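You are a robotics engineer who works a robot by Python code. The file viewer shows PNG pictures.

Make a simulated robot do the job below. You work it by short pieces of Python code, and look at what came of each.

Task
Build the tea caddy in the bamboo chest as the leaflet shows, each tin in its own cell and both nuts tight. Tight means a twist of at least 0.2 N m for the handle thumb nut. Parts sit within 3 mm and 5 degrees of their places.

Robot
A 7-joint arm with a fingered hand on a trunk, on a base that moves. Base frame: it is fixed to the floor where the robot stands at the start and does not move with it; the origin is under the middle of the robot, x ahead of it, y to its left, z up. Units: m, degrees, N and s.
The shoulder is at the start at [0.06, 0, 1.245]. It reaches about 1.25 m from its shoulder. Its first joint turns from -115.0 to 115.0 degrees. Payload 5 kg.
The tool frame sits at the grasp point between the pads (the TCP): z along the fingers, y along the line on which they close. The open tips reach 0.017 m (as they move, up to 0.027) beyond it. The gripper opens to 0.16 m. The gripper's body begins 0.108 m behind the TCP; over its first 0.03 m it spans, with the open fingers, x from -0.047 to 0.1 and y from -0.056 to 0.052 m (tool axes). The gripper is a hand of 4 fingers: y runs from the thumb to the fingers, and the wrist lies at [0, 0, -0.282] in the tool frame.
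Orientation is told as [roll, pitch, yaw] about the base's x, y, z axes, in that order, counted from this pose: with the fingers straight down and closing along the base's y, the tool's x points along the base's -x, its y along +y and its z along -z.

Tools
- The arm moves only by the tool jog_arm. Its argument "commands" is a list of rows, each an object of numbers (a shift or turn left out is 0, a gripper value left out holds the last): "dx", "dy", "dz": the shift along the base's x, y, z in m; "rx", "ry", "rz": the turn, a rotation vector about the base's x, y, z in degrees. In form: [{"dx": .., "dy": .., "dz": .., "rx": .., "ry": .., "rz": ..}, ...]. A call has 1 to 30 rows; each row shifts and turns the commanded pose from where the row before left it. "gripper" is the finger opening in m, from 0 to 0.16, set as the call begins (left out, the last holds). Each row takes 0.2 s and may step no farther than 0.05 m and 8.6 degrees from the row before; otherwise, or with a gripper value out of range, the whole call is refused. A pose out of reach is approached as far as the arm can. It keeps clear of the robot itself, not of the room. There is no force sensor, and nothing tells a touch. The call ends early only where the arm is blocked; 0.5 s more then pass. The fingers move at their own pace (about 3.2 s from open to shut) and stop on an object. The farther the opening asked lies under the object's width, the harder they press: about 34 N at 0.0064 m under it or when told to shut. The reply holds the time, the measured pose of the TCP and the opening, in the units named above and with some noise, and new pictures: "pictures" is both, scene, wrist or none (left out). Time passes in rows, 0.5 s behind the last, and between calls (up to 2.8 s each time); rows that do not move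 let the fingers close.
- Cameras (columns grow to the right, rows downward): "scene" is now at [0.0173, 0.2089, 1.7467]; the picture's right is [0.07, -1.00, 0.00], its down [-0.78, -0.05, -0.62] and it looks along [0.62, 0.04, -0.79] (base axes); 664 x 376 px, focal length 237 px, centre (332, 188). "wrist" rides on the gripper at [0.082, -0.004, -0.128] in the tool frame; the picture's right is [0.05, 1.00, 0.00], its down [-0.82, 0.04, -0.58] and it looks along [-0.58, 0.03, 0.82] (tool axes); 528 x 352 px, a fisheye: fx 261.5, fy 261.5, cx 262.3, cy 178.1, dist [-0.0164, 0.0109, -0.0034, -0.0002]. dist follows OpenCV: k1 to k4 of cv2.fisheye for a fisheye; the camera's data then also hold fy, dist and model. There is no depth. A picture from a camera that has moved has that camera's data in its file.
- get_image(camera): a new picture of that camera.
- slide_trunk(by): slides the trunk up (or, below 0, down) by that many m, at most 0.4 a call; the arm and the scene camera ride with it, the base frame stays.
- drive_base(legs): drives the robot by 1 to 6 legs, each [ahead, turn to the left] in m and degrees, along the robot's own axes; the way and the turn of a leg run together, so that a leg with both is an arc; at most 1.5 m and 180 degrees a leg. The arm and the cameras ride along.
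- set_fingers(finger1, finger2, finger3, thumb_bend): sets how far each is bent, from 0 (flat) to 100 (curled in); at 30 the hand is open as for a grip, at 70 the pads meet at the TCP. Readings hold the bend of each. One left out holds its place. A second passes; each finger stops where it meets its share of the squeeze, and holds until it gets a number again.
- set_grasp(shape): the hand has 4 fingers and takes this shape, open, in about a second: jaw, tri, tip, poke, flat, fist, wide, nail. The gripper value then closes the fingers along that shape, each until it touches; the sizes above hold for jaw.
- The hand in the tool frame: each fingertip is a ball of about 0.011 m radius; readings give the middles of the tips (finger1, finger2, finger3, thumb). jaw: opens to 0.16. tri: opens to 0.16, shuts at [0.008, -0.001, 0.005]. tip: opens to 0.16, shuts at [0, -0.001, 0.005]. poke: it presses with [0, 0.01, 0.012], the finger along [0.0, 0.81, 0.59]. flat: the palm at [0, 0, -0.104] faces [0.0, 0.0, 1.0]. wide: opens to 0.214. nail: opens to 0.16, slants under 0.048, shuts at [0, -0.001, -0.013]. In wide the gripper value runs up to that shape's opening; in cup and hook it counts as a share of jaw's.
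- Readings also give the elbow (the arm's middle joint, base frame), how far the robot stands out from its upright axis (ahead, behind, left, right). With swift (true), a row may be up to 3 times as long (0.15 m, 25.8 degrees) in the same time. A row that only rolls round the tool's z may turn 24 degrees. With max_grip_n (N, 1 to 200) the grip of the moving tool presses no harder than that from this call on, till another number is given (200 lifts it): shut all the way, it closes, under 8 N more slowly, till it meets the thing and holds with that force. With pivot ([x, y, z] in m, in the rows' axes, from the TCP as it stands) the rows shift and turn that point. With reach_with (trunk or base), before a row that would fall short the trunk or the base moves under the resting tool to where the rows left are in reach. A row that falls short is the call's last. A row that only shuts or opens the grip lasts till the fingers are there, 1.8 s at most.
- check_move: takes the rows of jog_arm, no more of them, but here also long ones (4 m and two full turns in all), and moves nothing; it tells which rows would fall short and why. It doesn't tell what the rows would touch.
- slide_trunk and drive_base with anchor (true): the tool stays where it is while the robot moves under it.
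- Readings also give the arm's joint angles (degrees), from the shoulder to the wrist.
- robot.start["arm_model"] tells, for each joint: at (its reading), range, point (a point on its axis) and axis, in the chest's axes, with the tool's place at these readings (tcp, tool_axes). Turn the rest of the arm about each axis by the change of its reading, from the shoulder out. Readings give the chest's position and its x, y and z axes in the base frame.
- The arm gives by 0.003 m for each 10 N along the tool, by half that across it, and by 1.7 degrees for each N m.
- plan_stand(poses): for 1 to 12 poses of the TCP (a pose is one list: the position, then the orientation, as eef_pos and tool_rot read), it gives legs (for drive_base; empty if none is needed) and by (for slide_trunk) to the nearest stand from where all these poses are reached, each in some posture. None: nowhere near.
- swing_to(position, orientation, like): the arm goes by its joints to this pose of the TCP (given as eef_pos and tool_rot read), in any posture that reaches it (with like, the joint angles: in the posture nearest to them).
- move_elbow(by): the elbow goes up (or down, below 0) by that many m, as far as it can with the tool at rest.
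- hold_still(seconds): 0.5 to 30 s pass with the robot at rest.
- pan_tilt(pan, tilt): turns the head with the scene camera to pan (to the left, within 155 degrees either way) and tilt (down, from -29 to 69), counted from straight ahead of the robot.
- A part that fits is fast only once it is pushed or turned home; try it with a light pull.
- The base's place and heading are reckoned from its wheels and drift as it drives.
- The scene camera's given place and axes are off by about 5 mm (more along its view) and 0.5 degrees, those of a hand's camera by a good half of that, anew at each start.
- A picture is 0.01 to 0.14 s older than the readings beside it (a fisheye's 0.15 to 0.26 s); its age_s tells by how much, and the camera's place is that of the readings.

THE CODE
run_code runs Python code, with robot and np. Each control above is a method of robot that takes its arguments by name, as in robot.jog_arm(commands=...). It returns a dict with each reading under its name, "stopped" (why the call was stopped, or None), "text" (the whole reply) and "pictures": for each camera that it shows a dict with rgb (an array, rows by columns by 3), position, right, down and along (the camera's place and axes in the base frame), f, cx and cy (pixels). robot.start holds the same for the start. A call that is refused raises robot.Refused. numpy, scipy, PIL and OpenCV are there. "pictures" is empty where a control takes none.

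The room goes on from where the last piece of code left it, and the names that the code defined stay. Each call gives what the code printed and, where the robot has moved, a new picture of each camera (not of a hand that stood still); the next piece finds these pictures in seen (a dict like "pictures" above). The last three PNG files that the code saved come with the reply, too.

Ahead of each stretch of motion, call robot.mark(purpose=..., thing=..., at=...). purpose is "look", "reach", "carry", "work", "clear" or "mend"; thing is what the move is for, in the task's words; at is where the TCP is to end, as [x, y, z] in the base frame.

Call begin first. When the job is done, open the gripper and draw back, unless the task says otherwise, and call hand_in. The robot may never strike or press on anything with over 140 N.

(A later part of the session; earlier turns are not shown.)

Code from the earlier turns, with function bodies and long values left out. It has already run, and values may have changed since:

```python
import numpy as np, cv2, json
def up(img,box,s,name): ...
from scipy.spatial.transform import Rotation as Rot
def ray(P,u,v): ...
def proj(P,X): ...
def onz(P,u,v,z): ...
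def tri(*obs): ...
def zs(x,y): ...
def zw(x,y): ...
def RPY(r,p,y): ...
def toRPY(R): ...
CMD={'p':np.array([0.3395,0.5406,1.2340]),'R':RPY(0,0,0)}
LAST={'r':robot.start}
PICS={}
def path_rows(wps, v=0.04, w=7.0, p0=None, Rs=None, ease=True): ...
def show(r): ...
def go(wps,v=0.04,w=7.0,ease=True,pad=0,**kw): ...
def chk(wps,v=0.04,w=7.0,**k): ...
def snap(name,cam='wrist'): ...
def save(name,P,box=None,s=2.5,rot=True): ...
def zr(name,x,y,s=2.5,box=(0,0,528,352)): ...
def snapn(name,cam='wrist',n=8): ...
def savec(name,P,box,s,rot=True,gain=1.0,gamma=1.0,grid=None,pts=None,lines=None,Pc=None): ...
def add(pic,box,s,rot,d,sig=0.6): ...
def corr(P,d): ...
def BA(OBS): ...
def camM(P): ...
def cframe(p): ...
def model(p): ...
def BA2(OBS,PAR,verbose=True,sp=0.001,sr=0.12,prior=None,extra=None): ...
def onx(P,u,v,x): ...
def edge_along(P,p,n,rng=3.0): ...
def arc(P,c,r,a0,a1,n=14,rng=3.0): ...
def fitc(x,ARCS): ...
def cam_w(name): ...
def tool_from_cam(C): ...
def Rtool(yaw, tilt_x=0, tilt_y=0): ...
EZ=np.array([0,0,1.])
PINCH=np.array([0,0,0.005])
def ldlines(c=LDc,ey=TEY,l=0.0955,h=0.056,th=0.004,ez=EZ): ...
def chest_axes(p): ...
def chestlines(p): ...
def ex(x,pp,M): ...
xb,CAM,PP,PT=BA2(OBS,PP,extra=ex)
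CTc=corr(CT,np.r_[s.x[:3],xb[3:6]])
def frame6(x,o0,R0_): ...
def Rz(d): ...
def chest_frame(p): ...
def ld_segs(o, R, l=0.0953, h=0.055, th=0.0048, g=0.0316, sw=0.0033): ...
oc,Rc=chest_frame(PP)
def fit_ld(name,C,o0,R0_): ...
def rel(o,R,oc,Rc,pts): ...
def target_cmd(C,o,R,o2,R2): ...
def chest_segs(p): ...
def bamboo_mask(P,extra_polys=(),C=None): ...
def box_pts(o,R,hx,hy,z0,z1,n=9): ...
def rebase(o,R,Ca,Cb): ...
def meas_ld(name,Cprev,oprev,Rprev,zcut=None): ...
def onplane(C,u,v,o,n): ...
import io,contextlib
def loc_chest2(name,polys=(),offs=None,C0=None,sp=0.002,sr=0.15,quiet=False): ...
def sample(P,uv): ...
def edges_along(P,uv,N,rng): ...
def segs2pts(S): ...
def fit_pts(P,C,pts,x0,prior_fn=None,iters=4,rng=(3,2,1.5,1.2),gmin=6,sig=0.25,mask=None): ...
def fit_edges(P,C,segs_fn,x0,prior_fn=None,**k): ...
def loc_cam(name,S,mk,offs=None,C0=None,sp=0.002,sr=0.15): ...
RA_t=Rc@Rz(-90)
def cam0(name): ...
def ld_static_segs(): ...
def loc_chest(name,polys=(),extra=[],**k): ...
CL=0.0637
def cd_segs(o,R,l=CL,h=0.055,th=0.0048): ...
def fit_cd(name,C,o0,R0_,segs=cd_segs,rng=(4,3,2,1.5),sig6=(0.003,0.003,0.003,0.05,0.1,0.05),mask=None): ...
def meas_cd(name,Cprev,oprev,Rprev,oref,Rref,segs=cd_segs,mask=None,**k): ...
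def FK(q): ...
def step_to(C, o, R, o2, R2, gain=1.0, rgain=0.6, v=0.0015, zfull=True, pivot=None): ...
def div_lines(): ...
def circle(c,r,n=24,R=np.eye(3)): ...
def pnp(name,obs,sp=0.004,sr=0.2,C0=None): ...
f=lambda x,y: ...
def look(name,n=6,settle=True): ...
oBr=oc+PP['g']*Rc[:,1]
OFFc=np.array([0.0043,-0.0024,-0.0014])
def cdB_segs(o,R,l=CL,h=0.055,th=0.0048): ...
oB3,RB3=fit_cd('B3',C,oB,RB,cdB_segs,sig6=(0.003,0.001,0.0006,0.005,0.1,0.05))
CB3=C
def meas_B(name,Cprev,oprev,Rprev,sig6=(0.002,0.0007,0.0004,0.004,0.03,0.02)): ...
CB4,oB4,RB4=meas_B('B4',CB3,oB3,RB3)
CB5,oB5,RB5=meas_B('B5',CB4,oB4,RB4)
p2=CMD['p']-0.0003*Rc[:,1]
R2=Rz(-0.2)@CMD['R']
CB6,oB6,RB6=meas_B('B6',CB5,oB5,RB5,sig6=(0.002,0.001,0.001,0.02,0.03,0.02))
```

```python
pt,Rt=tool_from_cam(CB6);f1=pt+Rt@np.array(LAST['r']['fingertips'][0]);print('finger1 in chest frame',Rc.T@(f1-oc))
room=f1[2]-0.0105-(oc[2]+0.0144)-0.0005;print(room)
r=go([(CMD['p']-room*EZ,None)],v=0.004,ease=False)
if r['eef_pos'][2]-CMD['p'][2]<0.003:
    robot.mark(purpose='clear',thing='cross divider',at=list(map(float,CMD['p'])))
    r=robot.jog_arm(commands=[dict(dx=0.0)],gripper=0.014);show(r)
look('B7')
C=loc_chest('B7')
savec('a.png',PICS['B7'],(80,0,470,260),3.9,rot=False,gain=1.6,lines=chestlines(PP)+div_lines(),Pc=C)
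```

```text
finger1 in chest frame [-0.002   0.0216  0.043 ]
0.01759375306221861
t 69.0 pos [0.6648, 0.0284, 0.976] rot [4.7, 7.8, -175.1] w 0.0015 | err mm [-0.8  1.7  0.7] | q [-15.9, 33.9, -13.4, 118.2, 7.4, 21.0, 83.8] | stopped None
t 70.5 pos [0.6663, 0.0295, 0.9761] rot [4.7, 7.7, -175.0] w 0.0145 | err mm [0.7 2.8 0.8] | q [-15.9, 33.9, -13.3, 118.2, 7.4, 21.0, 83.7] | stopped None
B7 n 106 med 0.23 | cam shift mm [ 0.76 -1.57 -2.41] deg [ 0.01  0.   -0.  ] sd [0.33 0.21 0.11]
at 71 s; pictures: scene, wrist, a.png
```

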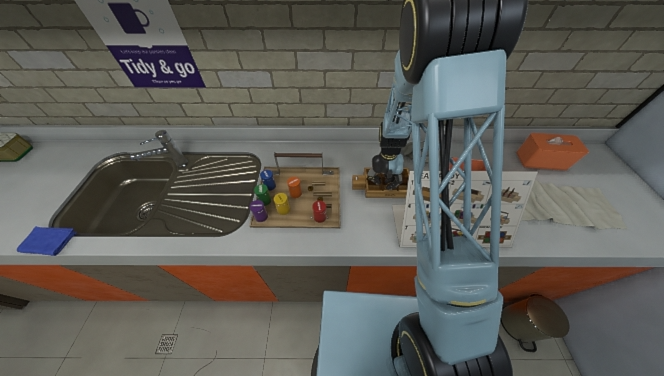

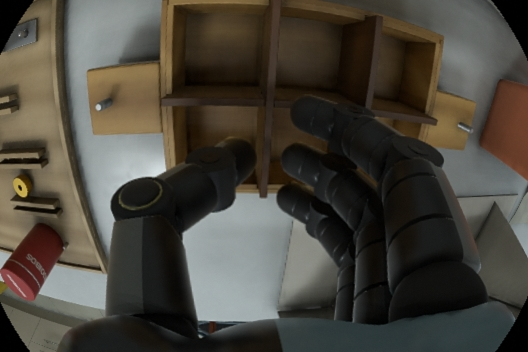

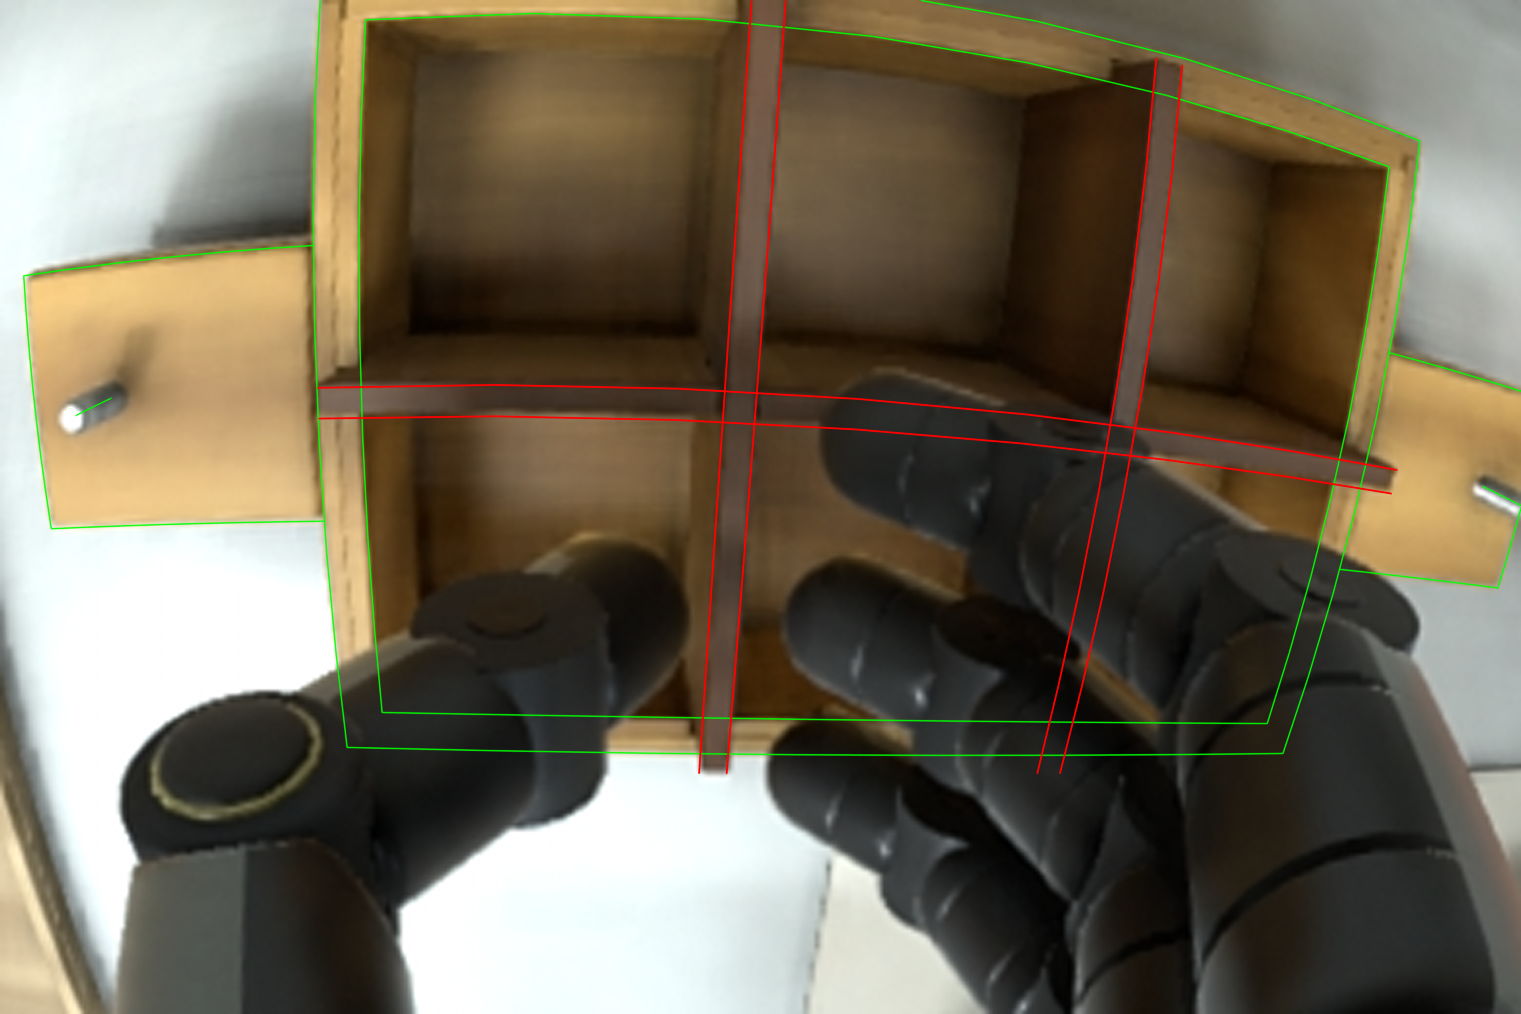

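```python
f2=lambda x,y:(60+x/3.8,y/3.8); f3=lambda x,y:(60+x/3.5,y/3.5)
CAM['B2']=pnp('B2',[(PT['nut1'],f2(940,324)),(PT['nut2'],f2(1265,134)),(PT['cBFL'],f2(915,1042))],sp=0.0015,sr=0.1)
CAM['B1b']=pnp('B1b',[(PT['nut1'],f2(906,310)),(PT['nut2'],f2(1194,140)),(PT['cBFL'],f2(900,973)),(PT['cTFL'],f2(922,1086)),(PT['B_TR'],f2(773,725))],sp=0.0015,sr=0.1)
CAM['A2']=pnp('A2',[(PT['nut1'],f3(546,507)),(PT['nut2'],f3(867,290)),(PT['B_TL'],f3(328,311)),(PT['LbBF'],f3(786,871)),(PT['cBFL'],f3(647,973))],sp=0.0015,sr=0.1)
CAM['A1']=pnp('A1',[(PT['nut1'],f3(553,456)),(PT['nut2'],f3(835,264)),(PT['B_TL'],f3(373,277)),(PT['LbBF'],f3(772,813)),(PT['cBFL'],f3(642,916)),(PT['A_TR'],f3(704,810))],sp=0.0015,sr=0.1)
def circ_pts(c,r,R=np.eye(3),a0=0,a1=360,n=36):
    a=np.radians(a0+(np.arange(n)+.5)/n*(a1-a0))
    return np.array(c)+r*np.stack([np.cos(a),np.sin(a),0*a],1)@R.T,np.stack([-np.sin(a),np.cos(a),0*a],1)@R.T
for n in ('B2','B1b'):
    for rr in (0.025,0.026):
        x,sd,r=fit_pts(PICS[n],CAM[n],lambda x:circ_pts(PT['red']+x,rr),[0,0,0.003],rng=(4,3,2,1.5));print(n,rr,PT['red']+x,np.nanmedian(np.abs(r)))
for n,a0,a1 in (('A2',150,330),('A1',60,300),('ld1',0,360)):
    for rr in (0.025,0.026):
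        x,sd,r=fit_pts(PICS[n],CAM[n],lambda x:circ_pts(PT['red']+x,rr,a0=a0,a1=a1),[0,0,0.002],rng=(3,2,1.5));print(n,rr,PT['red']+x,np.nanmedian(np.abs(r)))
for n in ('ld1','ld2','ld4'):
    for rr in (0.025,0.026):
        x,sd,r=fit_pts(PICS[n],CAM[n],lambda x:circ_pts(PT['orange']+x,rr),[0,0,0.002],rng=(4,3,2,1.5));print('orange',n,rr,PT['orange']+x,np.nanmedian(np.abs(r)))
for n,(x,y),xx in [('PIP open',(528-165/2.5,352-465/2.5),0.043),('DIP open',(528-232/2.5,352-560/2.5),0.043),('th MCP open',(528-1046/2.5,352-374/2.5),0.016),('th IP open',(528-1033/2.5,352-482/2.5),0.014),('th IP shut',(100+487/4,637/4),0.014),('th MCP shut',(100+198/4,785/4),0.016),('DIP shut',(100+943/4,432/4),0.043),('PIP shut',(100+1210/4,582/4),0.043)]:
    print(n,onx(CTc,x,y,xx))
```

```text
pnp shift [ 0.6   0.34 -0.7 ] [ 0.02 -0.    0.04] res [[-0.0, 0.3], [-0.0, -0.2], [0.2, -0.2]]
pnp shift [ 0.64 -0.82 -0.12] [ 0.04  0.   -0.  ] res [[0.1, 0.1], [0.2, -0.1], [-0.5, -0.1], [0.2, -0.8], [-0.1, 0.5]]
pnp shift [ 0.51 -0.23 -0.9 ] [-0.06  0.   -0.16] res [[-0.0, -0.4], [-0.1, 0.2], [0.3, -0.1], [-0.5, 0.1], [-0.1, 0.6]]
pnp shift [ 0.47  0.18 -0.06] [-0.08 -0.   -0.13] res [[-0.1, -0.2], [-0.3, 0.5], [0.8, -1.0], [-0.3, -0.0], [0.1, 0.6], [-0.1, 0.3]]
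B2 0.025 [0.5163 0.2822 0.9911] 0.4684881055027502
B2 0.026 [0.5147 0.2812 0.9871] 0.4685619123336071
B1b 0.025 [0.5163 0.2822 0.9933] 0.36545429493304316
B1b 0.026 [0.5147 0.2812 0.9882] 0.3697080068135896
A2 0.025 [0.5182 0.2845 0.9927] 0.12879526652064996
A2 0.026 [0.5148 0.2809 0.9892] 0.1255065598364724
A1 0.025 [0.5189 0.2856 0.9944] 0.12818821479301762
A1 0.026 [0.5156 0.2818 0.9897] 0.12916729286057416
ld1 0.025 [0.5185 0.2846 0.9943] 0.26155381251982124
ld1 0.026 [0.5123 0.2796 0.9866] 0.25894174455911523
orange ld1 0.025 [0.6299 0.3995 0.9939] 0.11359940461373504
orange ld1 0.026 [0.6281 0.3991 0.9861] 0.1365902710230874
orange ld2 0.025 [0.6295 0.3997 0.9925] 0.21241320947098846
orange ld2 0.026 [0.6288 0.3993 0.9881] 0.23503535440218856
orange ld4 0.025 [0.6295 0.4    0.994 ] 0.13733616926603257
orange ld4 0.026 [0.6288 0.3996 0.9879] 0.15985941339997822
PIP open [ 0.043   0.0677 -0.0621]
DIP open [ 0.043   0.0772 -0.0272]
th MCP open [ 0.016  -0.0669 -0.0582]
th IP open [ 0.014  -0.0836 -0.0221]
th IP shut [ 0.014  -0.0251 -0.0195]
th MCP shut [ 0.016  -0.0502 -0.0525]
DIP shut [ 0.043   0.0265 -0.018 ]
PIP shut [ 0.043   0.0448 -0.0509]
at 71 s; pictures: none, as the robot has not moved
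```

```python
TR=0.026;TH=0.082;TTOP=0.988
def hand_spheres(w,side_y=None):
    # rough hand model in the tool frame: (centre, radius)
    S=[]
    def cap(a,b,r,n=5):
        for t in np.linspace(0,1,n): S.append((np.array(a)*(1-t)+np.array(b)*t,r))
    for x in (0.03,0,-0.03):
        ty=w/2+0.0105 if (x==0 or side_y is None) else side_y
        I=lambda v:np.interp(ty,[0.010,0.027,0.05,0.09],v)
        pip=(x,I([0.046,0.0556,0.064,0.068]),I([-0.051,-0.054,-0.056,-0.062]));dip=(x,I([0.027,0.041,0.057,0.077]),I([-0.018,-0.019,-0.021,-0.027]));tip=(x,ty,0.0065)
        cap(tip,dip,0.0105);cap(dip,pip,0.013);cap(pip,(x,0.04,-0.105),0.0135)
    ty=w/2+0.0125;I=lambda v:np.interp(ty,[0.013,0.030,0.05,0.092],v)
    mcp=(0,-I([0.050,0.0605,0.066,0.067]),-0.054);ip=(0,-I([0.025,0.038,0.054,0.084]),-0.020);tip=(0,-ty,0.0035)
    cap(tip,ip,0.0125);cap(ip,mcp,0.015);cap(mcp,(0,-0.04,-0.105),0.016)
    for x in (-0.025,0.025):
        for y in (-0.03,0.028): cap((x,y,-0.125),(x,y,-0.16),0.028,3)
    cap((0,0,-0.17),(0,0,-0.3),0.05);cap((0.04,0,-0.14),(0.084,-0.004,-0.132),0.017);cap((-0.04,0,-0.15),(-0.055,0,-0.15),0.022,2)
    return np.array([s[0] for s in S]),np.array([s[1] for s in S])
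def d_cyl(X,c,r,ztop):
    a=np.hypot(X[:,0]-c[0],X[:,1]-c[1])-r;b=X[:,2]-ztop
    return np.where((a>0)&(b>0),np.hypot(a,b),np.maximum(a,b))
def d_seg(X,a,b,r):
    a=np.array(a);b=np.array(b);t=np.clip((X-a)@(b-a)/((b-a)@(b-a)),0,1);return np.linalg.norm(X-a-t[:,None]*(b-a),axis=1)-r
def d_leaf(X):
    o=np.array([0.5593,-0.0216,1.1626]);u=np.array([0.06,-0.998,0]);v=np.array([0.405,-0.031,0.901])-o;L=np.linalg.norm(v);v/=L
    a=np.clip((X-o)@u,0,0.42);b=np.clip((X-o)@v,0,L);return np.linalg.norm(X-o-a[:,None]*u-b[:,None]*v,axis=1)
TINS={k:np.array([PT[k][0],PT[k][1],TTOP]) for k in ('red','yellow','blue','green','purple','orange')}
TINS['red'][:2]=(0.5149,0.2813);TINS['orange'][:2]=(0.6287,0.3993)
barA=np.array([0.7435,0.494,1.024]);barB=np.array([0.754,0.292,1.024])
def clear(p,R,w,tins,handle=True,side_y=None):
    X,r=hand_spheres(w,side_y);X=p+X@R.T;out={k:float(np.min(d_cyl(X,c,TR,TTOP)-r)) for k,c in tins.items()}
    if handle: out['bar']=float(min(np.min(d_seg(X,barA,barB,0.01)-r),np.min(d_seg(X,barA,barA-0.11*EZ,0.01)-r)))
    out['leaf']=float(np.min(d_leaf(X)-r));k=min(out,key=out.get);return round(out[k]*1000),k
cell=lambda i,j:np.array([*(oc+Rc@np.array([i*0.0315,j*0.0631,0]))[:2],TTOP])
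CELL=dict(red=cell(1,1),yellow=cell(1,0),blue=cell(1,-1),green=cell(-1,1),purple=cell(-1,0),orange=cell(-1,-1))
order=['red','yellow','blue','green','purple','orange']
for i,k in enumerate(order):
    rest={q:TINS[q] for q in order[i+1:]};done={q:CELL[q] for q in order[:i]}
    print(k,'pick',[(y,)+clear(TINS[k]-0.006*EZ,Rtool(y),0.068,rest) for y in range(-90,-241,-15)])
    print('   place',[(y,min(clear(CELL[k]-0.006*EZ+dz*EZ,Rtool(y+3.5),0.060,done,False,sy) for sy in (None,0.02) for dz in (0,0.06))) for y in range(-90,-241,-15)])
```

```text
red pick [(-90, 69, 'orange'), (-105, 79, 'orange'), (-120, 92, 'orange'), (-135, 94, 'yellow'), (-150, 82, 'yellow'), (-165, 72, 'yellow'), (-180, 66, 'yellow'), (-195, 65, 'yellow'), (-210, 70, 'yellow'), (-225, 71, 'orange'), (-240, 74, 'orange')]
   place [(-90, (126, 'leaf')), (-105, (124, 'leaf')), (-120, (125, 'leaf')), (-135, (123, 'leaf')), (-150, (118, 'leaf')), (-165, (118, 'leaf')), (-180, (123, 'leaf')), (-195, (126, 'leaf')), (-210, (126, 'leaf')), (-225, (125, 'leaf')), (-240, (131, 'leaf'))]
yellow pick [(-90, 3, 'orange'), (-105, 10, 'orange'), (-120, 9, 'orange'), (-135, 4, 'orange'), (-150, 2, 'orange'), (-165, 7, 'purple'), (-180, 13, 'purple'), (-195, 10, 'green'), (-210, 10, 'green'), (-225, 15, 'green'), (-240, 25, 'green')]
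   place [(-90, (2, 'red')), (-105, (11, 'red')), (-120, (17, 'red')), (-135, (6, 'red')), (-150, (-5, 'red')), (-165, (-15, 'red')), (-180, (-18, 'red')), (-195, (-15, 'red')), (-210, (-5, 'red')), (-225, (6, 'red')), (-240, (17, 'red'))]
blue pick [(-90, -7, 'green'), (-105, -4, 'green'), (-120, 5, 'green'), (-135, -2, 'bar'), (-150, 5, 'bar'), (-165, 17, 'bar'), (-180, 32, 'bar'), (-195, 19, 'green'), (-210, 5, 'green'), (-225, -7, 'green'), (-240, -12, 'green')]
   place [(-90, (2, 'yellow')), (-105, (11, 'yellow')), (-120, (17, 'yellow')), (-135, (6, 'yellow')), (-150, (-5, 'yellow')), (-165, (-15, 'yellow')), (-180, (-18, 'yellow')), (-195, (-15, 'yellow')), (-210, (-5, 'yellow')), (-225, (6, 'yellow')), (-240, (17, 'yellow'))]
green pick [(-90, -9, 'purple'), (-105, -4, 'purple'), (-120, 6, 'purple'), (-135, 18, 'purple'), (-150, 31, 'purple'), (-165, 40, 'purple'), (-180, 26, 'purple'), (-195, 12, 'purple'), (-210, -1, 'purple'), (-225, -12, 'purple'), (-240, -14, 'purple')]
   place [(-90, (-16, 'red')), (-105, (-14, 'red')), (-120, (-22, 'red')), (-135, (-21, 'red')), (-150, (-11, 'red')), (-165, (-5, 'red')), (-180, (1, 'yellow')), (-195, (11, 'red')), (-210, (17, 'red')), (-225, (6, 'red')), (-240, (-5, 'red'))]
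purple pick [(-90, 80, 'orange'), (-105, 76, 'orange'), (-120, 79, 'orange'), (-135, 84, 'orange'), (-150, 79, 'orange'), (-165, 76, 'orange'), (-180, 80, 'orange'), (-195, 89, 'orange'), (-210, 102, 'orange'), (-225, 116, 'orange'), (-240, 127, 'orange')]
   place [(-90, (-16, 'yellow')), (-105, (-14, 'yellow')), (-120, (-22, 'yellow')), (-135, (-21, 'yellow')), (-150, (-11, 'yellow')), (-165, (-15, 'green')), (-180, (-18, 'green')), (-195, (-15, 'green')), (-210, (-5, 'green')), (-225, (6, 'red')), (-240, (-5, 'yellow'))]
orange pick [(-90, 34, 'bar'), (-105, 30, 'bar'), (-120, 29, 'bar'), (-135, 34, 'bar'), (-150, 43, 'bar'), (-165, 55, 'bar'), (-180, 70, 'bar'), (-195, 71, 'bar'), (-210, 59, 'bar'), (-225, 46, 'bar'), (-240, 37, 'bar')]
   place [(-90, (-16, 'blue')), (-105, (-14, 'blue')), (-120, (-22, 'blue')), (-135, (-21, 'blue')), (-150, (-11, 'blue')), (-165, (-15, 'purple')), (-180, (-18, 'purple')), (-195, (-15, 'purple')), (-210, (-5, 'purple')), (-225, (6, 'yellow')), (-240, (-5, 'blue'))]
at 71 s; pictures: none, as the robot has not moved
```

```python
def color_mask(P,dil=3):
    im=np.asarray(P['rgb'],np.float32);mx=im.max(2);mn=im.min(2)
    hand=((mx<110)&((mx-mn)<0.28*mx+3)).astype(np.uint8)
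    hand=cv2.morphologyEx(hand,cv2.MORPH_OPEN,np.ones((5,5),np.uint8));hand=cv2.dilate(hand,np.ones((dil*2+1,)*2,np.uint8))
    return hand
def hand_mask(P,C,tips=None):
    # mask from the rough hand model at the present fingertip readings
    ft=np.array(P['reading']['fingertips']) if tips is None else tips
    m=np.zeros((352,528),np.uint8)
    Xs=[];
    for i in range(3):
        X,r=hand_spheres(2*(ft[i][1]-0.0105));Xs.append((X[15*i:15*i+15],r[15*i:15*i+15]))
    X,r=hand_spheres(2*(-ft[3][1]-0.0125));Xs.append((X[45:60],r[45:60]))
    for X,r in Xs:
        for c,rr in zip(X,r):
            uv=proj(CTc,c);d=np.linalg.norm(c-CTc['position']);cv2.circle(m,(int(uv[0]),int(uv[1])),int(261.5*rr/d*1.08+3),1,-1)
    m[315:]=1
    return lambda uv:m[np.clip(uv[:,1].astype(int),0,351),np.clip(uv[:,0].astype(int),0,527)]==0
def meas_lid(name,k):
    look(name,n=4);C=cam0(name);c0=TINS[k]
    best=None
    for off in [(0,0),(0.002,0),(-0.002,0),(0,0.002),(0,-0.002)]:
        x,sd,r=fit_pts(PICS[name],C,lambda x:circ_pts(c0+x,TR,n=60),[*off,0],lambda x:[x[2]/0.001],rng=(4,3,2,1.5),mask=hand_mask(PICS[name],C),gmin=4)
        sc=np.nanmean(np.minimum(np.abs(r),1))
        if best is None or sc<best[0]: best=(sc,x,sd,r)
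    sc,x,sd,r=best;print(k,'lid',c0+x,'d mm',np.round(x*1000,1),'n',np.isfinite(r).sum(),'res',round(sc,2))
    savec('a.png',PICS[name],(110,0,440,300),3.5,rot=False,gain=1.2,lines=[circle(c0+x,TR,36)],Pc=C)
    return C,c0+x
DEPTH=0.011
def reach_tin(k,yaw,via=[],w=0.074,OFF=np.array([0.0038,0.0,-0.0005])):
    Rg=Rtool(yaw,-1.5);pg=TINS[k]-DEPTH*EZ-Rg@PINCH
    robot.mark(purpose='reach',thing=k+' tin',at=list(map(float,pg-OFF)))
    go(via+[(pg-OFF+0.055*EZ,Rg),(pg-OFF+0.032*EZ,Rg)],v=0.04,w=8,gripper=w,max_grip_n=20)
    return Rg
Rg=reach_tin('red',-115,via=[(CMD['p']+0.035*EZ,None),(np.array([0.62,0.12,1.04]),Rtool(-150,-2,4))])
Cl,lid=meas_lid('red1','red');pt,Rt=tool_from_cam(Cl);print('pinch - lid',(pt+Rt@PINCH-lid)*1000,LAST['r']['fingertips'])
```

```text
t 74.1 pos [0.511, 0.2823, 1.0153] rot [1.4, 0.1, -114.9] w 0.0729 | err mm [0.  0.9 0.8] | q [-29.5, 26.3, 3.9, 123.6, -5.9, 29.5, 62.9] | stopped None
red lid [0.5147 0.2825 0.9892] d mm [-0.2  1.2  1.2] n 60 res 0.47
pinch - lid [ 0.0164  0.363  20.4581] [[0.0298, 0.0472, 0.0075], [0.0, 0.0467, 0.0062], [-0.0308, 0.0471, 0.0073], [-0.0004, -0.0486, 0.0038]]
at 75 s; pictures: scene, wrist, a.png
```

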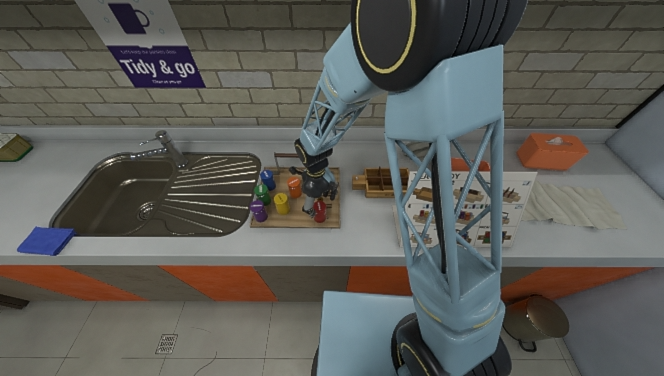

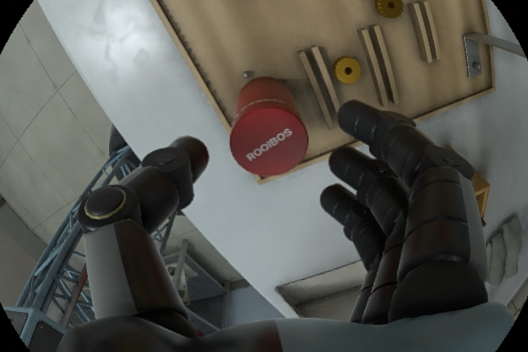

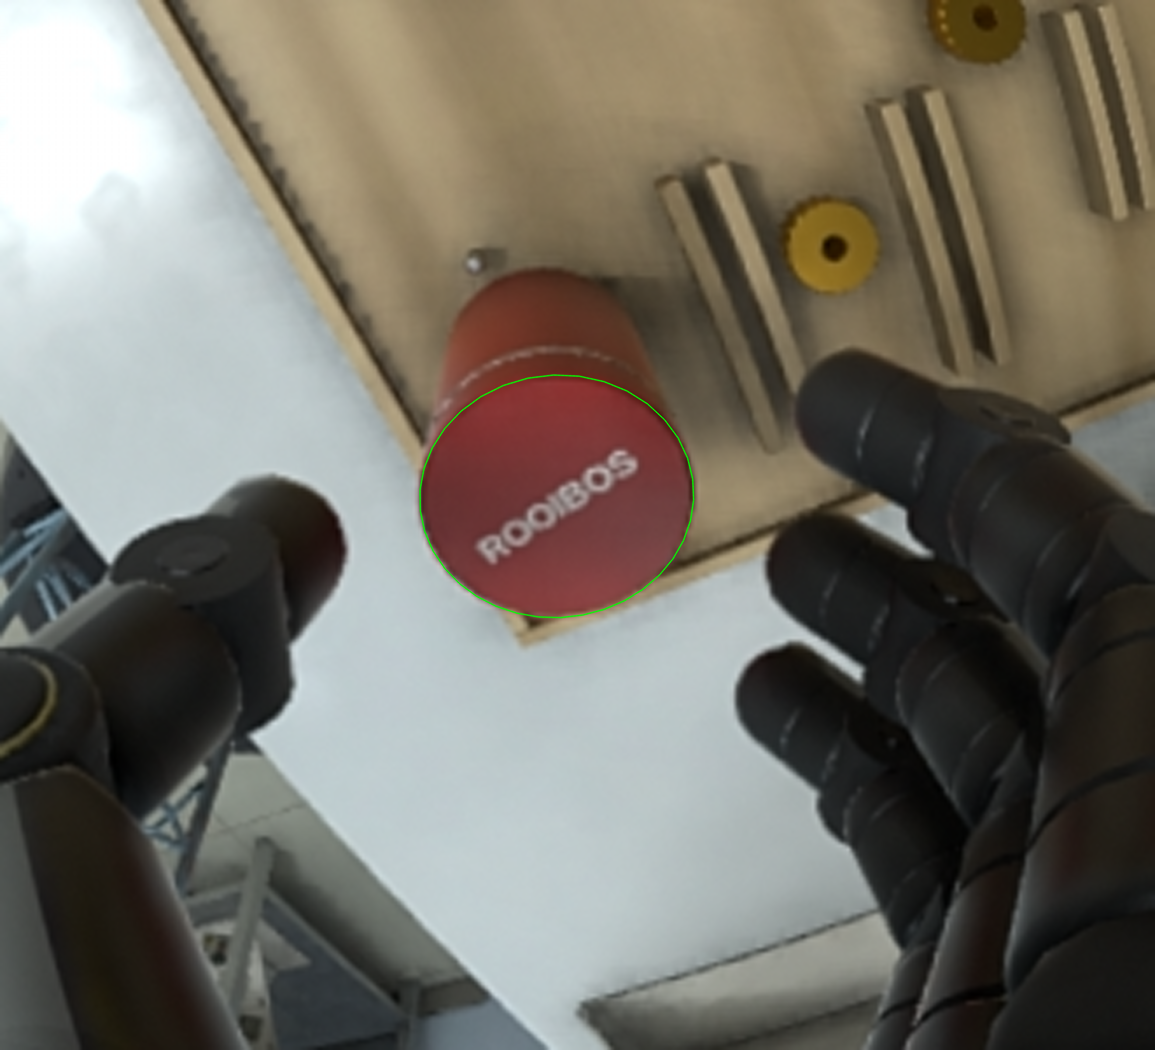

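```python
def grab_tin(k,Cl,lid,gw=0.0):
    pt,Rt=tool_from_cam(Cl);d=lid-DEPTH*EZ-(pt+Rt@PINCH)
    go([(CMD['p']+d*[1,1,0.4],None),(CMD['p']+d,None)],v=0.013)
    r=robot.jog_arm(commands=[dict(dx=0.0)],gripper=gw,max_grip_n=20);show(r);print(r['fingertips'],r['bend'])
    snapn(k+'2',n=4)
    return r
r=grab_tin('red',Cl,lid)
def tin_pts(C,o,R,rb=0.0252):
    # o: middle of the lid; lid circle, near arc of the foot, both outlines
    X,D=circ_pts(o,TR,R,n=48)
    cam=R.T@(np.array(C['position'])-o);a=np.degrees(np.arctan2(cam[1],cam[0]));dd=np.hypot(cam[0],cam[1]);h=np.degrees(np.arccos(min(rb/dd,1)))
    Xb,Db=circ_pts(o-TH*R[:,2],rb,R,a-h+4,a+h-4,24)
    S=[]
    for s_ in (1,-1):
        e=R@np.array([np.cos(np.radians(a+s_*h)),np.sin(np.radians(a+s_*h)),0]);S.append((o+rb*e-0.025*R[:,2],o+rb*e-(TH-0.004)*R[:,2],10))
    Xs,Ds=segs2pts(S)
    return np.r_[X,Xb,Xs],np.r_[D,Db,Ds]
def fit_tin(name,C,o0,R0_,rb=0.0252,show_=True,rng=(4,3,2,1.5),foot=True):
    def un(x): return o0+x[:3],Rot.from_rotvec([x[3],x[4],0]).as_matrix()@R0_
    mk=hand_mask(PICS[name],C)
    x,sd,r=fit_pts(PICS[name],C,lambda x:tin_pts(C,*un(x),rb=rb+x[5]),np.zeros(6),lambda x:np.r_[x[:2]/0.003,x[2]/0.0015,x[3:5]/0.06,x[5]/0.0003],rng=rng,mask=mk,gmin=5)
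    o,R=un(x);print('tin fit d',np.round(x[:3]*1000,1),'n',np.isfinite(r).sum(),'med',np.nanmedian(np.abs(r)).round(2),'rb',round(rb+x[5],4),'axis tilt deg',np.round(np.degrees(R[:2,2]),2),'sd',np.round(np.degrees(sd[3:5]),2))
    if show_:
        X,D=tin_pts(C,o,R,rb+x[5]);savec('a.png',PICS[name],(110,0,440,260),4,rot=False,gain=1.3,lines=[X[:48],X[48:72],X[72:82],X[82:]]+(chestlines(PP) if o[1]<0.15 else []),Pc=C)
    return o,R
C2=cam0('red2');pt,Rt=tool_from_cam(C2)
oT,RTn=fit_tin('red2',C2,pt+Rt@PINCH+DEPTH*EZ,np.eye(3));print(Rt.T@(oT-pt))
```

```text
t 75.7 pos [0.5124, 0.2841, 0.9839] rot [1.4, 0.0, -114.9] w 0.0729 | err mm [1.4 3.1 0.9] | q [-30.0, 29.6, 3.2, 123.9, -6.3, 25.9, 63.3] | stopped None
t 78.1 pos [0.5093, 0.2823, 0.9846] rot [1.4, 0.1, -114.9] w 0.0363 | err mm [-1.7  1.3  1.6] | q [-30.1, 29.5, 3.2, 124.0, -6.3, 25.8, 63.4] | stopped None
[[0.0301, 0.0196, 0.0054], [-0.0006, 0.0342, 0.0073], [-0.0298, 0.0133, 0.0069], [-0.0002, -0.0385, 0.0038]] [65.0, 57.0, 69.0, 58.0]
tin fit d [-0.9  0.5  0.5] n 60 med 0.13 rb 0.0258 axis tilt deg [-0.17 -0.41] sd [0.1  0.08]
[ 0.0001 -0.0007 -0.0065]
at 78 s; pictures: scene, wrist, a.png
```

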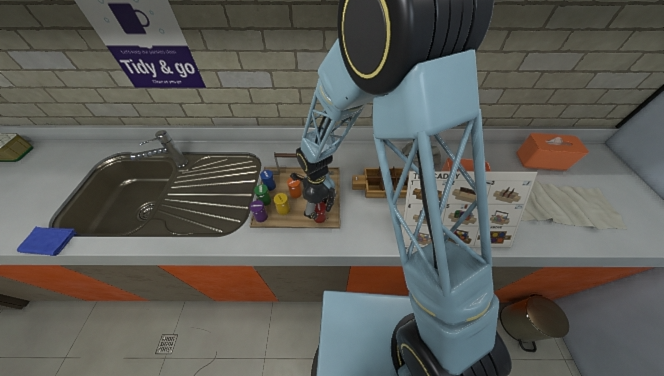

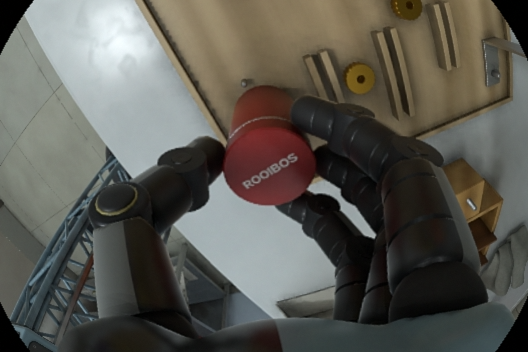

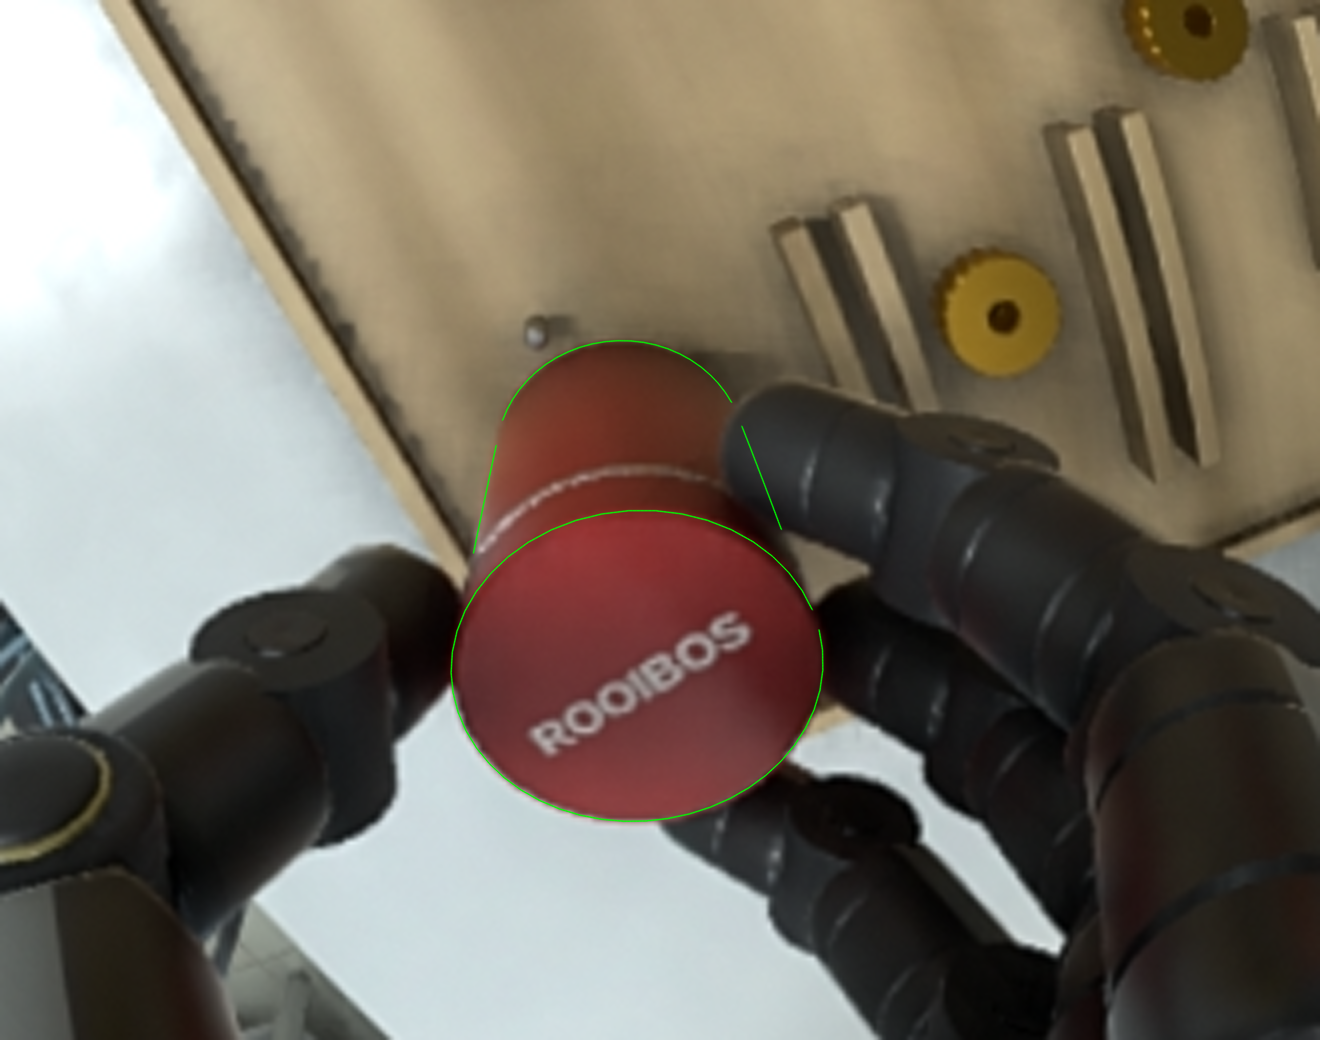

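```python
def div_segs():
    top=oc+EZ*0.0144;F=lambda a,b:top+Rc@np.array([a,b,0]);S=[]
    return S
def tin_poly(o,R,r=0.028): return np.r_[circ_pts(o,r,R,n=16)[0],circ_pts(o-TH*R[:,2],r,R,n=16)[0]]
PLACED={}
def loc_chest(name,polys=(),extra=[],**k):
    C0=cam0(name);P=PICS[name]
    polys=list(polys)+[tin_poly(c,np.eye(3)) for c in PLACED.values()]
    m1=bamboo_mask(P,polys,C0);m2=hand_mask(P,C0)
    return loc_cam(name,chest_segs(PP)+extra,lambda uv:m1(uv)&m2(uv),C0=C0,**k)
def meas_tin(name,k,Cprev,o,R,fit=True):
    look(name,n=5);C0=cam0(name);o,R=rebase(o,R,Cprev,C0)
    C=loc_chest(name,[tin_poly(o,R)]);o,R=rebase(o,R,C0,C)
    if fit: o,R=fit_tin(name,C,o,R,rb=0.0258,rng=(3,2,1.5))
    print('lid - cell',np.round(Rc.T@(o-CELL[k])*1000,1),'foot - cell',np.round(Rc.T@(o-TH*R[:,2]+TH*EZ-CELL[k])*1000,1))
    return C,o,R
def carry_tin(k,C2,o,R,yaw,via,lift=0.075):
    pt,Rt=tool_from_cam(C2);Rn=Rtool(yaw,-1.5);D=Rn@CMD['R'].T
    p=CELL[k]+0.063*EZ+D@(pt-o)-OFFc
    robot.mark(purpose='carry',thing=k+' tin',at=list(map(float,p-0.063*EZ)))
    p0=CMD['p'].copy();R0_=CMD['R'].copy()
    ya=toRPY(R0_)[2];ya=ya-360 if ya>60 else ya
    wps=[(p0+lift*EZ,R0_)]+[(np.array(v[:3]),Rtool(ya+(yaw-ya)*v[3],-1.5)) for v in via]+[(p+0.016*EZ,Rn),(p,Rn)]
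    r=go(wps,v=0.035,w=8);print(r['fingertips'])
    return meas_tin(k+'3',k,C2,o,R)
C3,oT,RTn=carry_tin('red',C2,oT,RTn,-115,[])
```

```text
t 81.2 pos [0.7274, 0.0655, 1.0478] rot [1.3, -0.1, -114.9] w 0.0337 | err mm [-0.1  1.6  1.9] | q [-3.7, 34.2, 2.9, 102.3, -3.4, 42.4, 33.4] | stopped None
[[0.0305, 0.0187, 0.0068], [-0.0001, 0.0345, 0.0061], [-0.0295, 0.01, 0.0062], [-0.0002, -0.035, 0.0049]]
red3 n 102 med 0.13 | cam shift mm [ 0.52 -0.35 -1.  ] deg [-0.03 -0.05  0.08] sd [0.51 0.3  0.4 ]
tin fit d [ 0.4 -0.5 -1. ] n 57 med 0.24 rb 0.0262 axis tilt deg [ 0.1  -0.99] sd [0.1  0.09]
lid - cell [ 1.2  0.8 63.3] foot - cell [ 1.1  2.2 63.3]
at 82 s; pictures: scene, wrist, a.png
```

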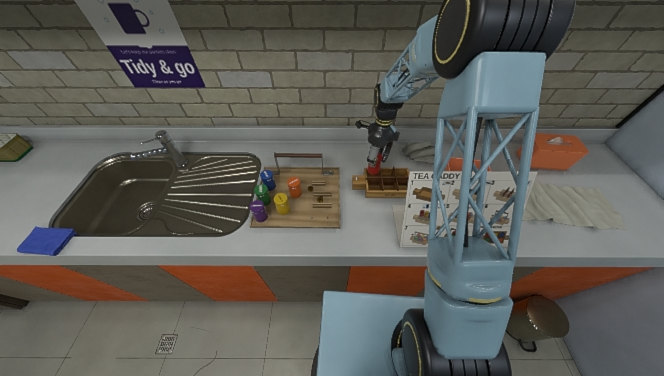

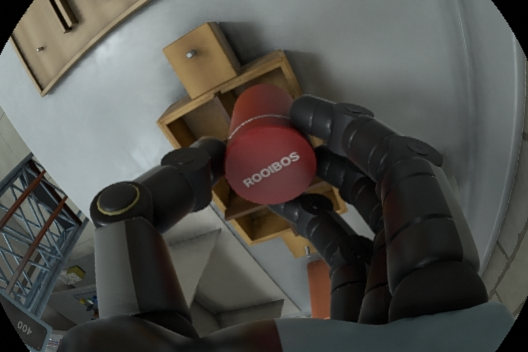

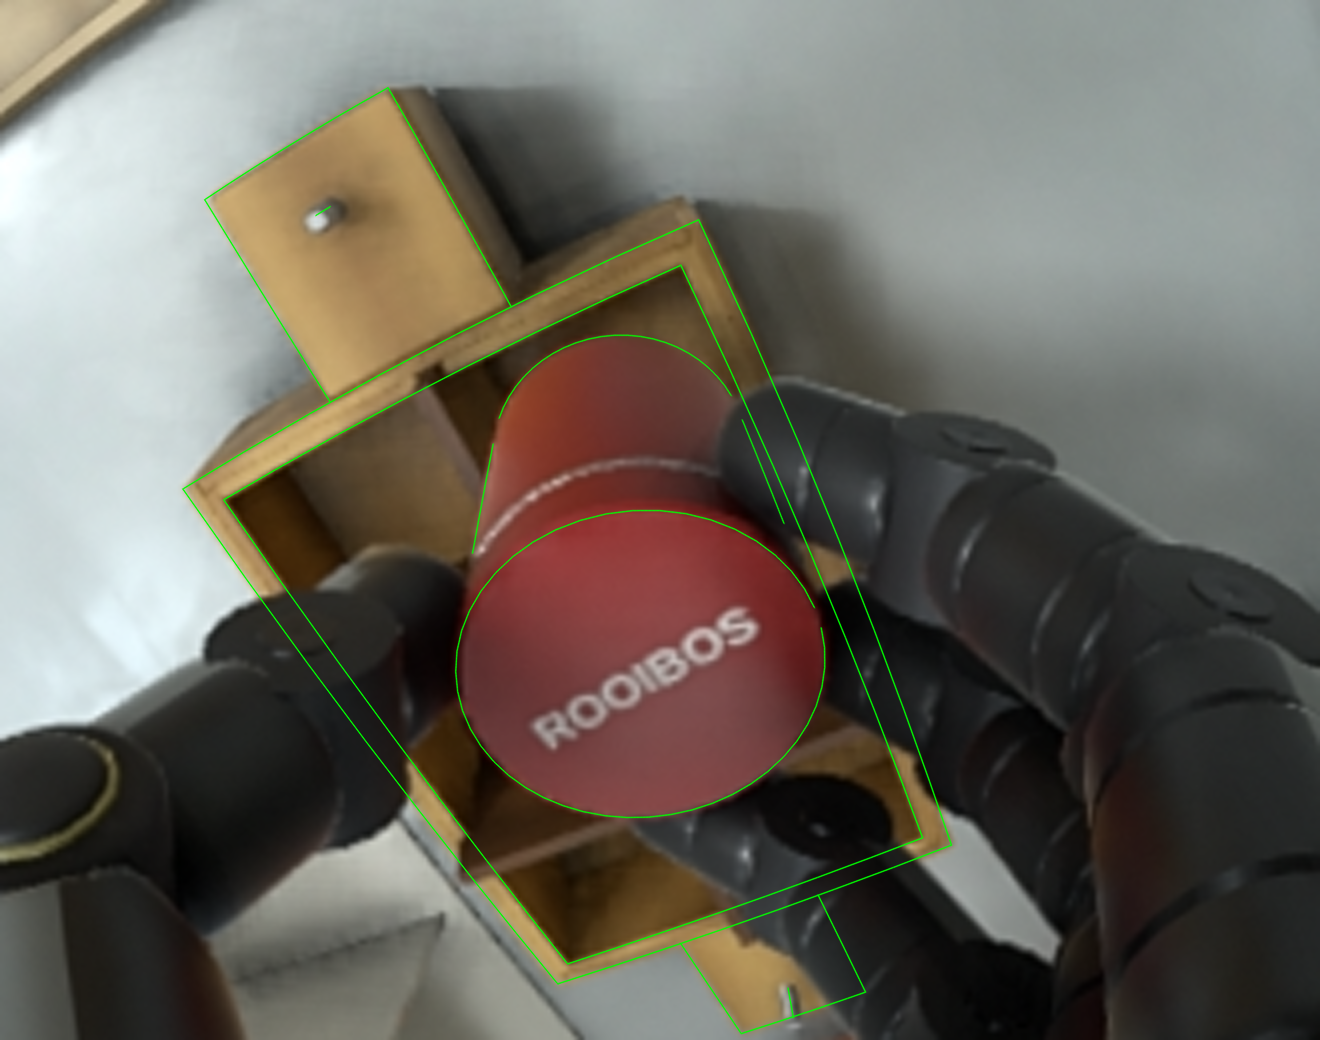

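```python
def set_tin(k,C,o,R,press=0.0008):
    ax=np.cross(R[:,2],EZ);D=Rot.from_rotvec(ax*0.9).as_matrix()
    pt,Rt=tool_from_cam(C);foot=o-TH*R[:,2];tgt=CELL[k]-TH*EZ
    p2=CMD['p']+(tgt+D@(pt-foot)-pt);R2=D@CMD['R'];h=foot[2]-tgt[2]
    go([(p2+(h-0.005)*EZ,R2)],v=0.004,ease=False)
    r=go([(p2+0.006*EZ,R2),(p2-press*EZ,R2)],v=0.012)
    return r
def fit_lid(name,C,c0,mask=None):
    mk=hand_mask(PICS[name],C)
    x,sd,r=fit_pts(PICS[name],C,lambda x:circ_pts(c0+x,TR,n=60),[0,0,0],lambda x:[x[2]/0.0015],rng=(3,2,1.5),mask=mk,gmin=4)
    return c0+x,np.nanmean(np.minimum(np.abs(r),1))
def check_set(name,k,Cprev,o,R):
    look(name,n=5);C0=cam0(name);o,R=rebase(o,R,Cprev,C0)
    C=loc_chest(name,[tin_poly(o,R)]);o,R=rebase(o,R,C0,C)
    c,sc=fit_lid(name,C,o);print(k,'lid - cell',np.round(Rc.T@(c-CELL[k])*1000,1),'res',round(sc,2))
    savec('a.png',PICS[name],(90,0,450,300),3.8,rot=False,gain=1.3,lines=[circle(c,TR,36)]+chestlines(PP),Pc=C)
    return C,c,R
set_tin('red',C3,oT,RTn)
C4,oT,RTn=check_set('red4','red',C3,oT,RTn)
```

```text
t 82.5 pos [0.7269, 0.0641, 1.0422] rot [1.8, -0.7, -114.9] w 0.0337 | err mm [0.4 1.3 1.3] | q [-4.5, 34.5, 2.2, 102.7, -4.1, 41.7, 34.3] | stopped None
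t 84.1 pos [0.7261, 0.0636, 0.9841] rot [1.8, -0.7, -114.9] w 0.0342 | err mm [-0.4  0.8  2.3] | q [-4.8, 39.1, 1.7, 103.5, -4.3, 36.3, 34.5] | stopped None
red4 n 101 med 0.19 | cam shift mm [ 0.22 -3.48 -0.25] deg [ 0.08 -0.06 -0.17] sd [0.31 0.19 0.31]
red lid - cell [-0.4  0.8  2.3] res 0.41
at 85 s; pictures: scene, wrist, a.png
```

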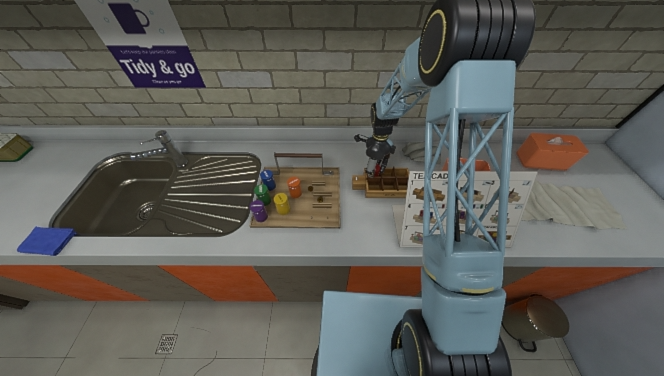

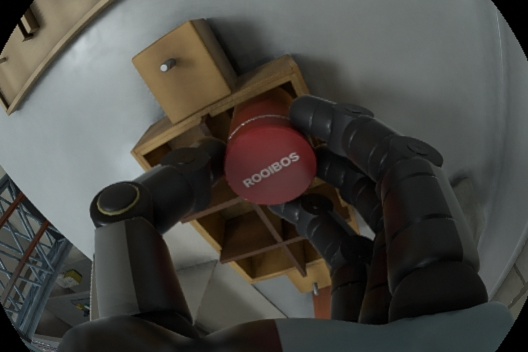

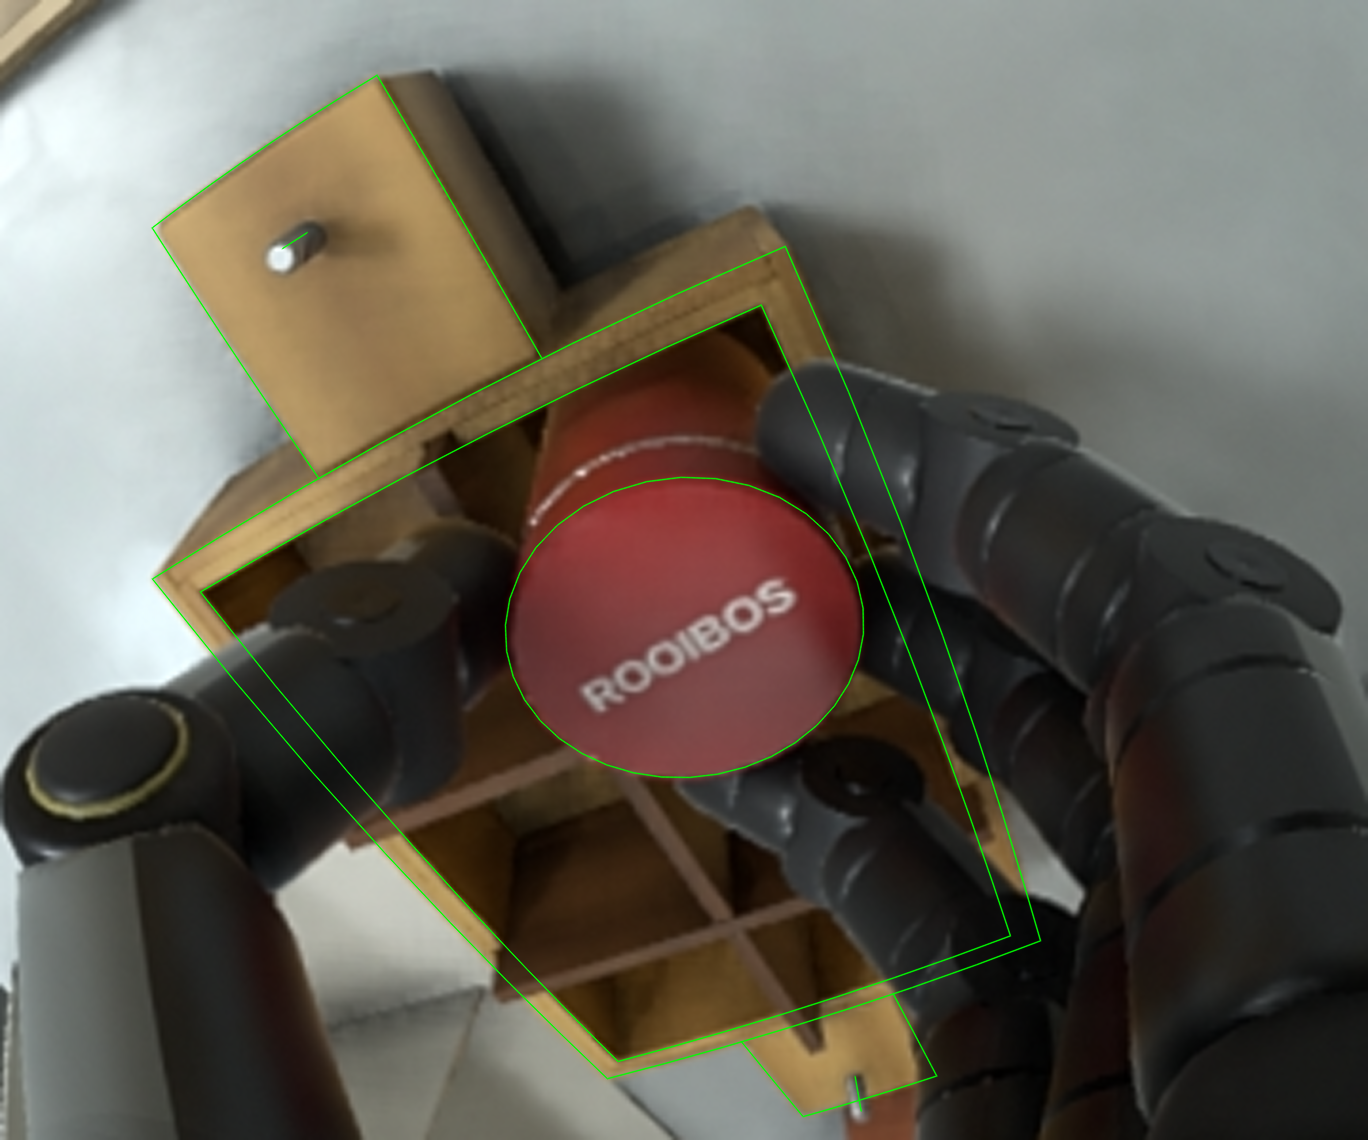

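```python
def release_tin(k,w=0.066):
    robot.mark(purpose='clear',thing=k+' tin',at=list(map(float,CMD['p']+0.045*EZ)))
    r=robot.jog_arm(commands=[dict(dx=0.0)],gripper=w);show(r);print(r['fingertips'])
    go([(CMD['p']+0.045*EZ,None)],v=0.018)
    PLACED[k]=CELL[k].copy()
    name=k+'5';look(name,n=5);C=loc_chest(name)
    L=[]
    for q in PLACED:
        c,sc=fit_lid(name,C,PLACED[q]);print(q,'lid - cell',np.round(Rc.T@(c-CELL[q])*1000,1),'res',round(sc,2));L.append(circle(c,TR,36))
    savec('b.png',PICS[name],(90,0,450,300),3.5,rot=False,gain=1.3,lines=L+chestlines(PP),Pc=C)
release_tin('red')
Rg=reach_tin('yellow',-112,via=[(np.array([0.64,0.24,1.05]),Rtool(-113,-1.5))],w=0.068)
Cl,lid=meas_lid('yellow1','yellow');pt,Rt=tool_from_cam(Cl);print('pinch - lid',(pt+Rt@PINCH-lid)*1000,LAST['r']['fingertips'])
```

```text
t 86.3 pos [0.726, 0.0639, 0.9824] rot [1.8, -0.7, -114.9] w 0.0694 | err mm [-0.5  1.1  0.6] | q [-4.8, 39.2, 1.7, 103.5, -4.3, 36.2, 34.5] | stopped None
[[0.0304, 0.0442, 0.0062], [0.0002, 0.0467, 0.0064], [-0.0296, 0.0432, 0.0059], [0.0003, -0.0484, 0.0035]]
t 87.5 pos [0.7256, 0.0646, 1.0286] rot [1.9, -0.7, -114.9] w 0.0662 | err mm [-0.9  1.8  1.8] | q [-4.8, 35.6, 1.8, 103.0, -4.0, 40.3, 34.1] | stopped None
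red5 n 120 med 0.21 | cam shift mm [ 0.52 -2.17 -0.32] deg [ 0.   -0.02  0.  ] sd [0.41 0.27 0.38]
red lid - cell [-1.1 -1.3 -2.6] res 0.33
t 91.1 pos [0.5374, 0.4375, 1.0141] rot [1.5, -0.2, -112.0] w 0.0678 | err mm [ 0.5  1.  -0.4] | q [-40.5, 35.2, 3.5, 106.0, -5.6, 38.4, 69.6] | stopped None
yellow lid [0.5411 0.4348 0.9902] d mm [ 0.2 -1.7  2.2] n 60 res 0.55
pinch - lid [ 0.3829  1.477  19.1637] [[0.0304, 0.0442, 0.0062], [-0.0004, 0.0446, 0.006], [-0.0293, 0.044, 0.0061], [-0.0001, -0.0471, 0.0039]]
at 92 s; pictures: scene, wrist, b.png, a.png
```

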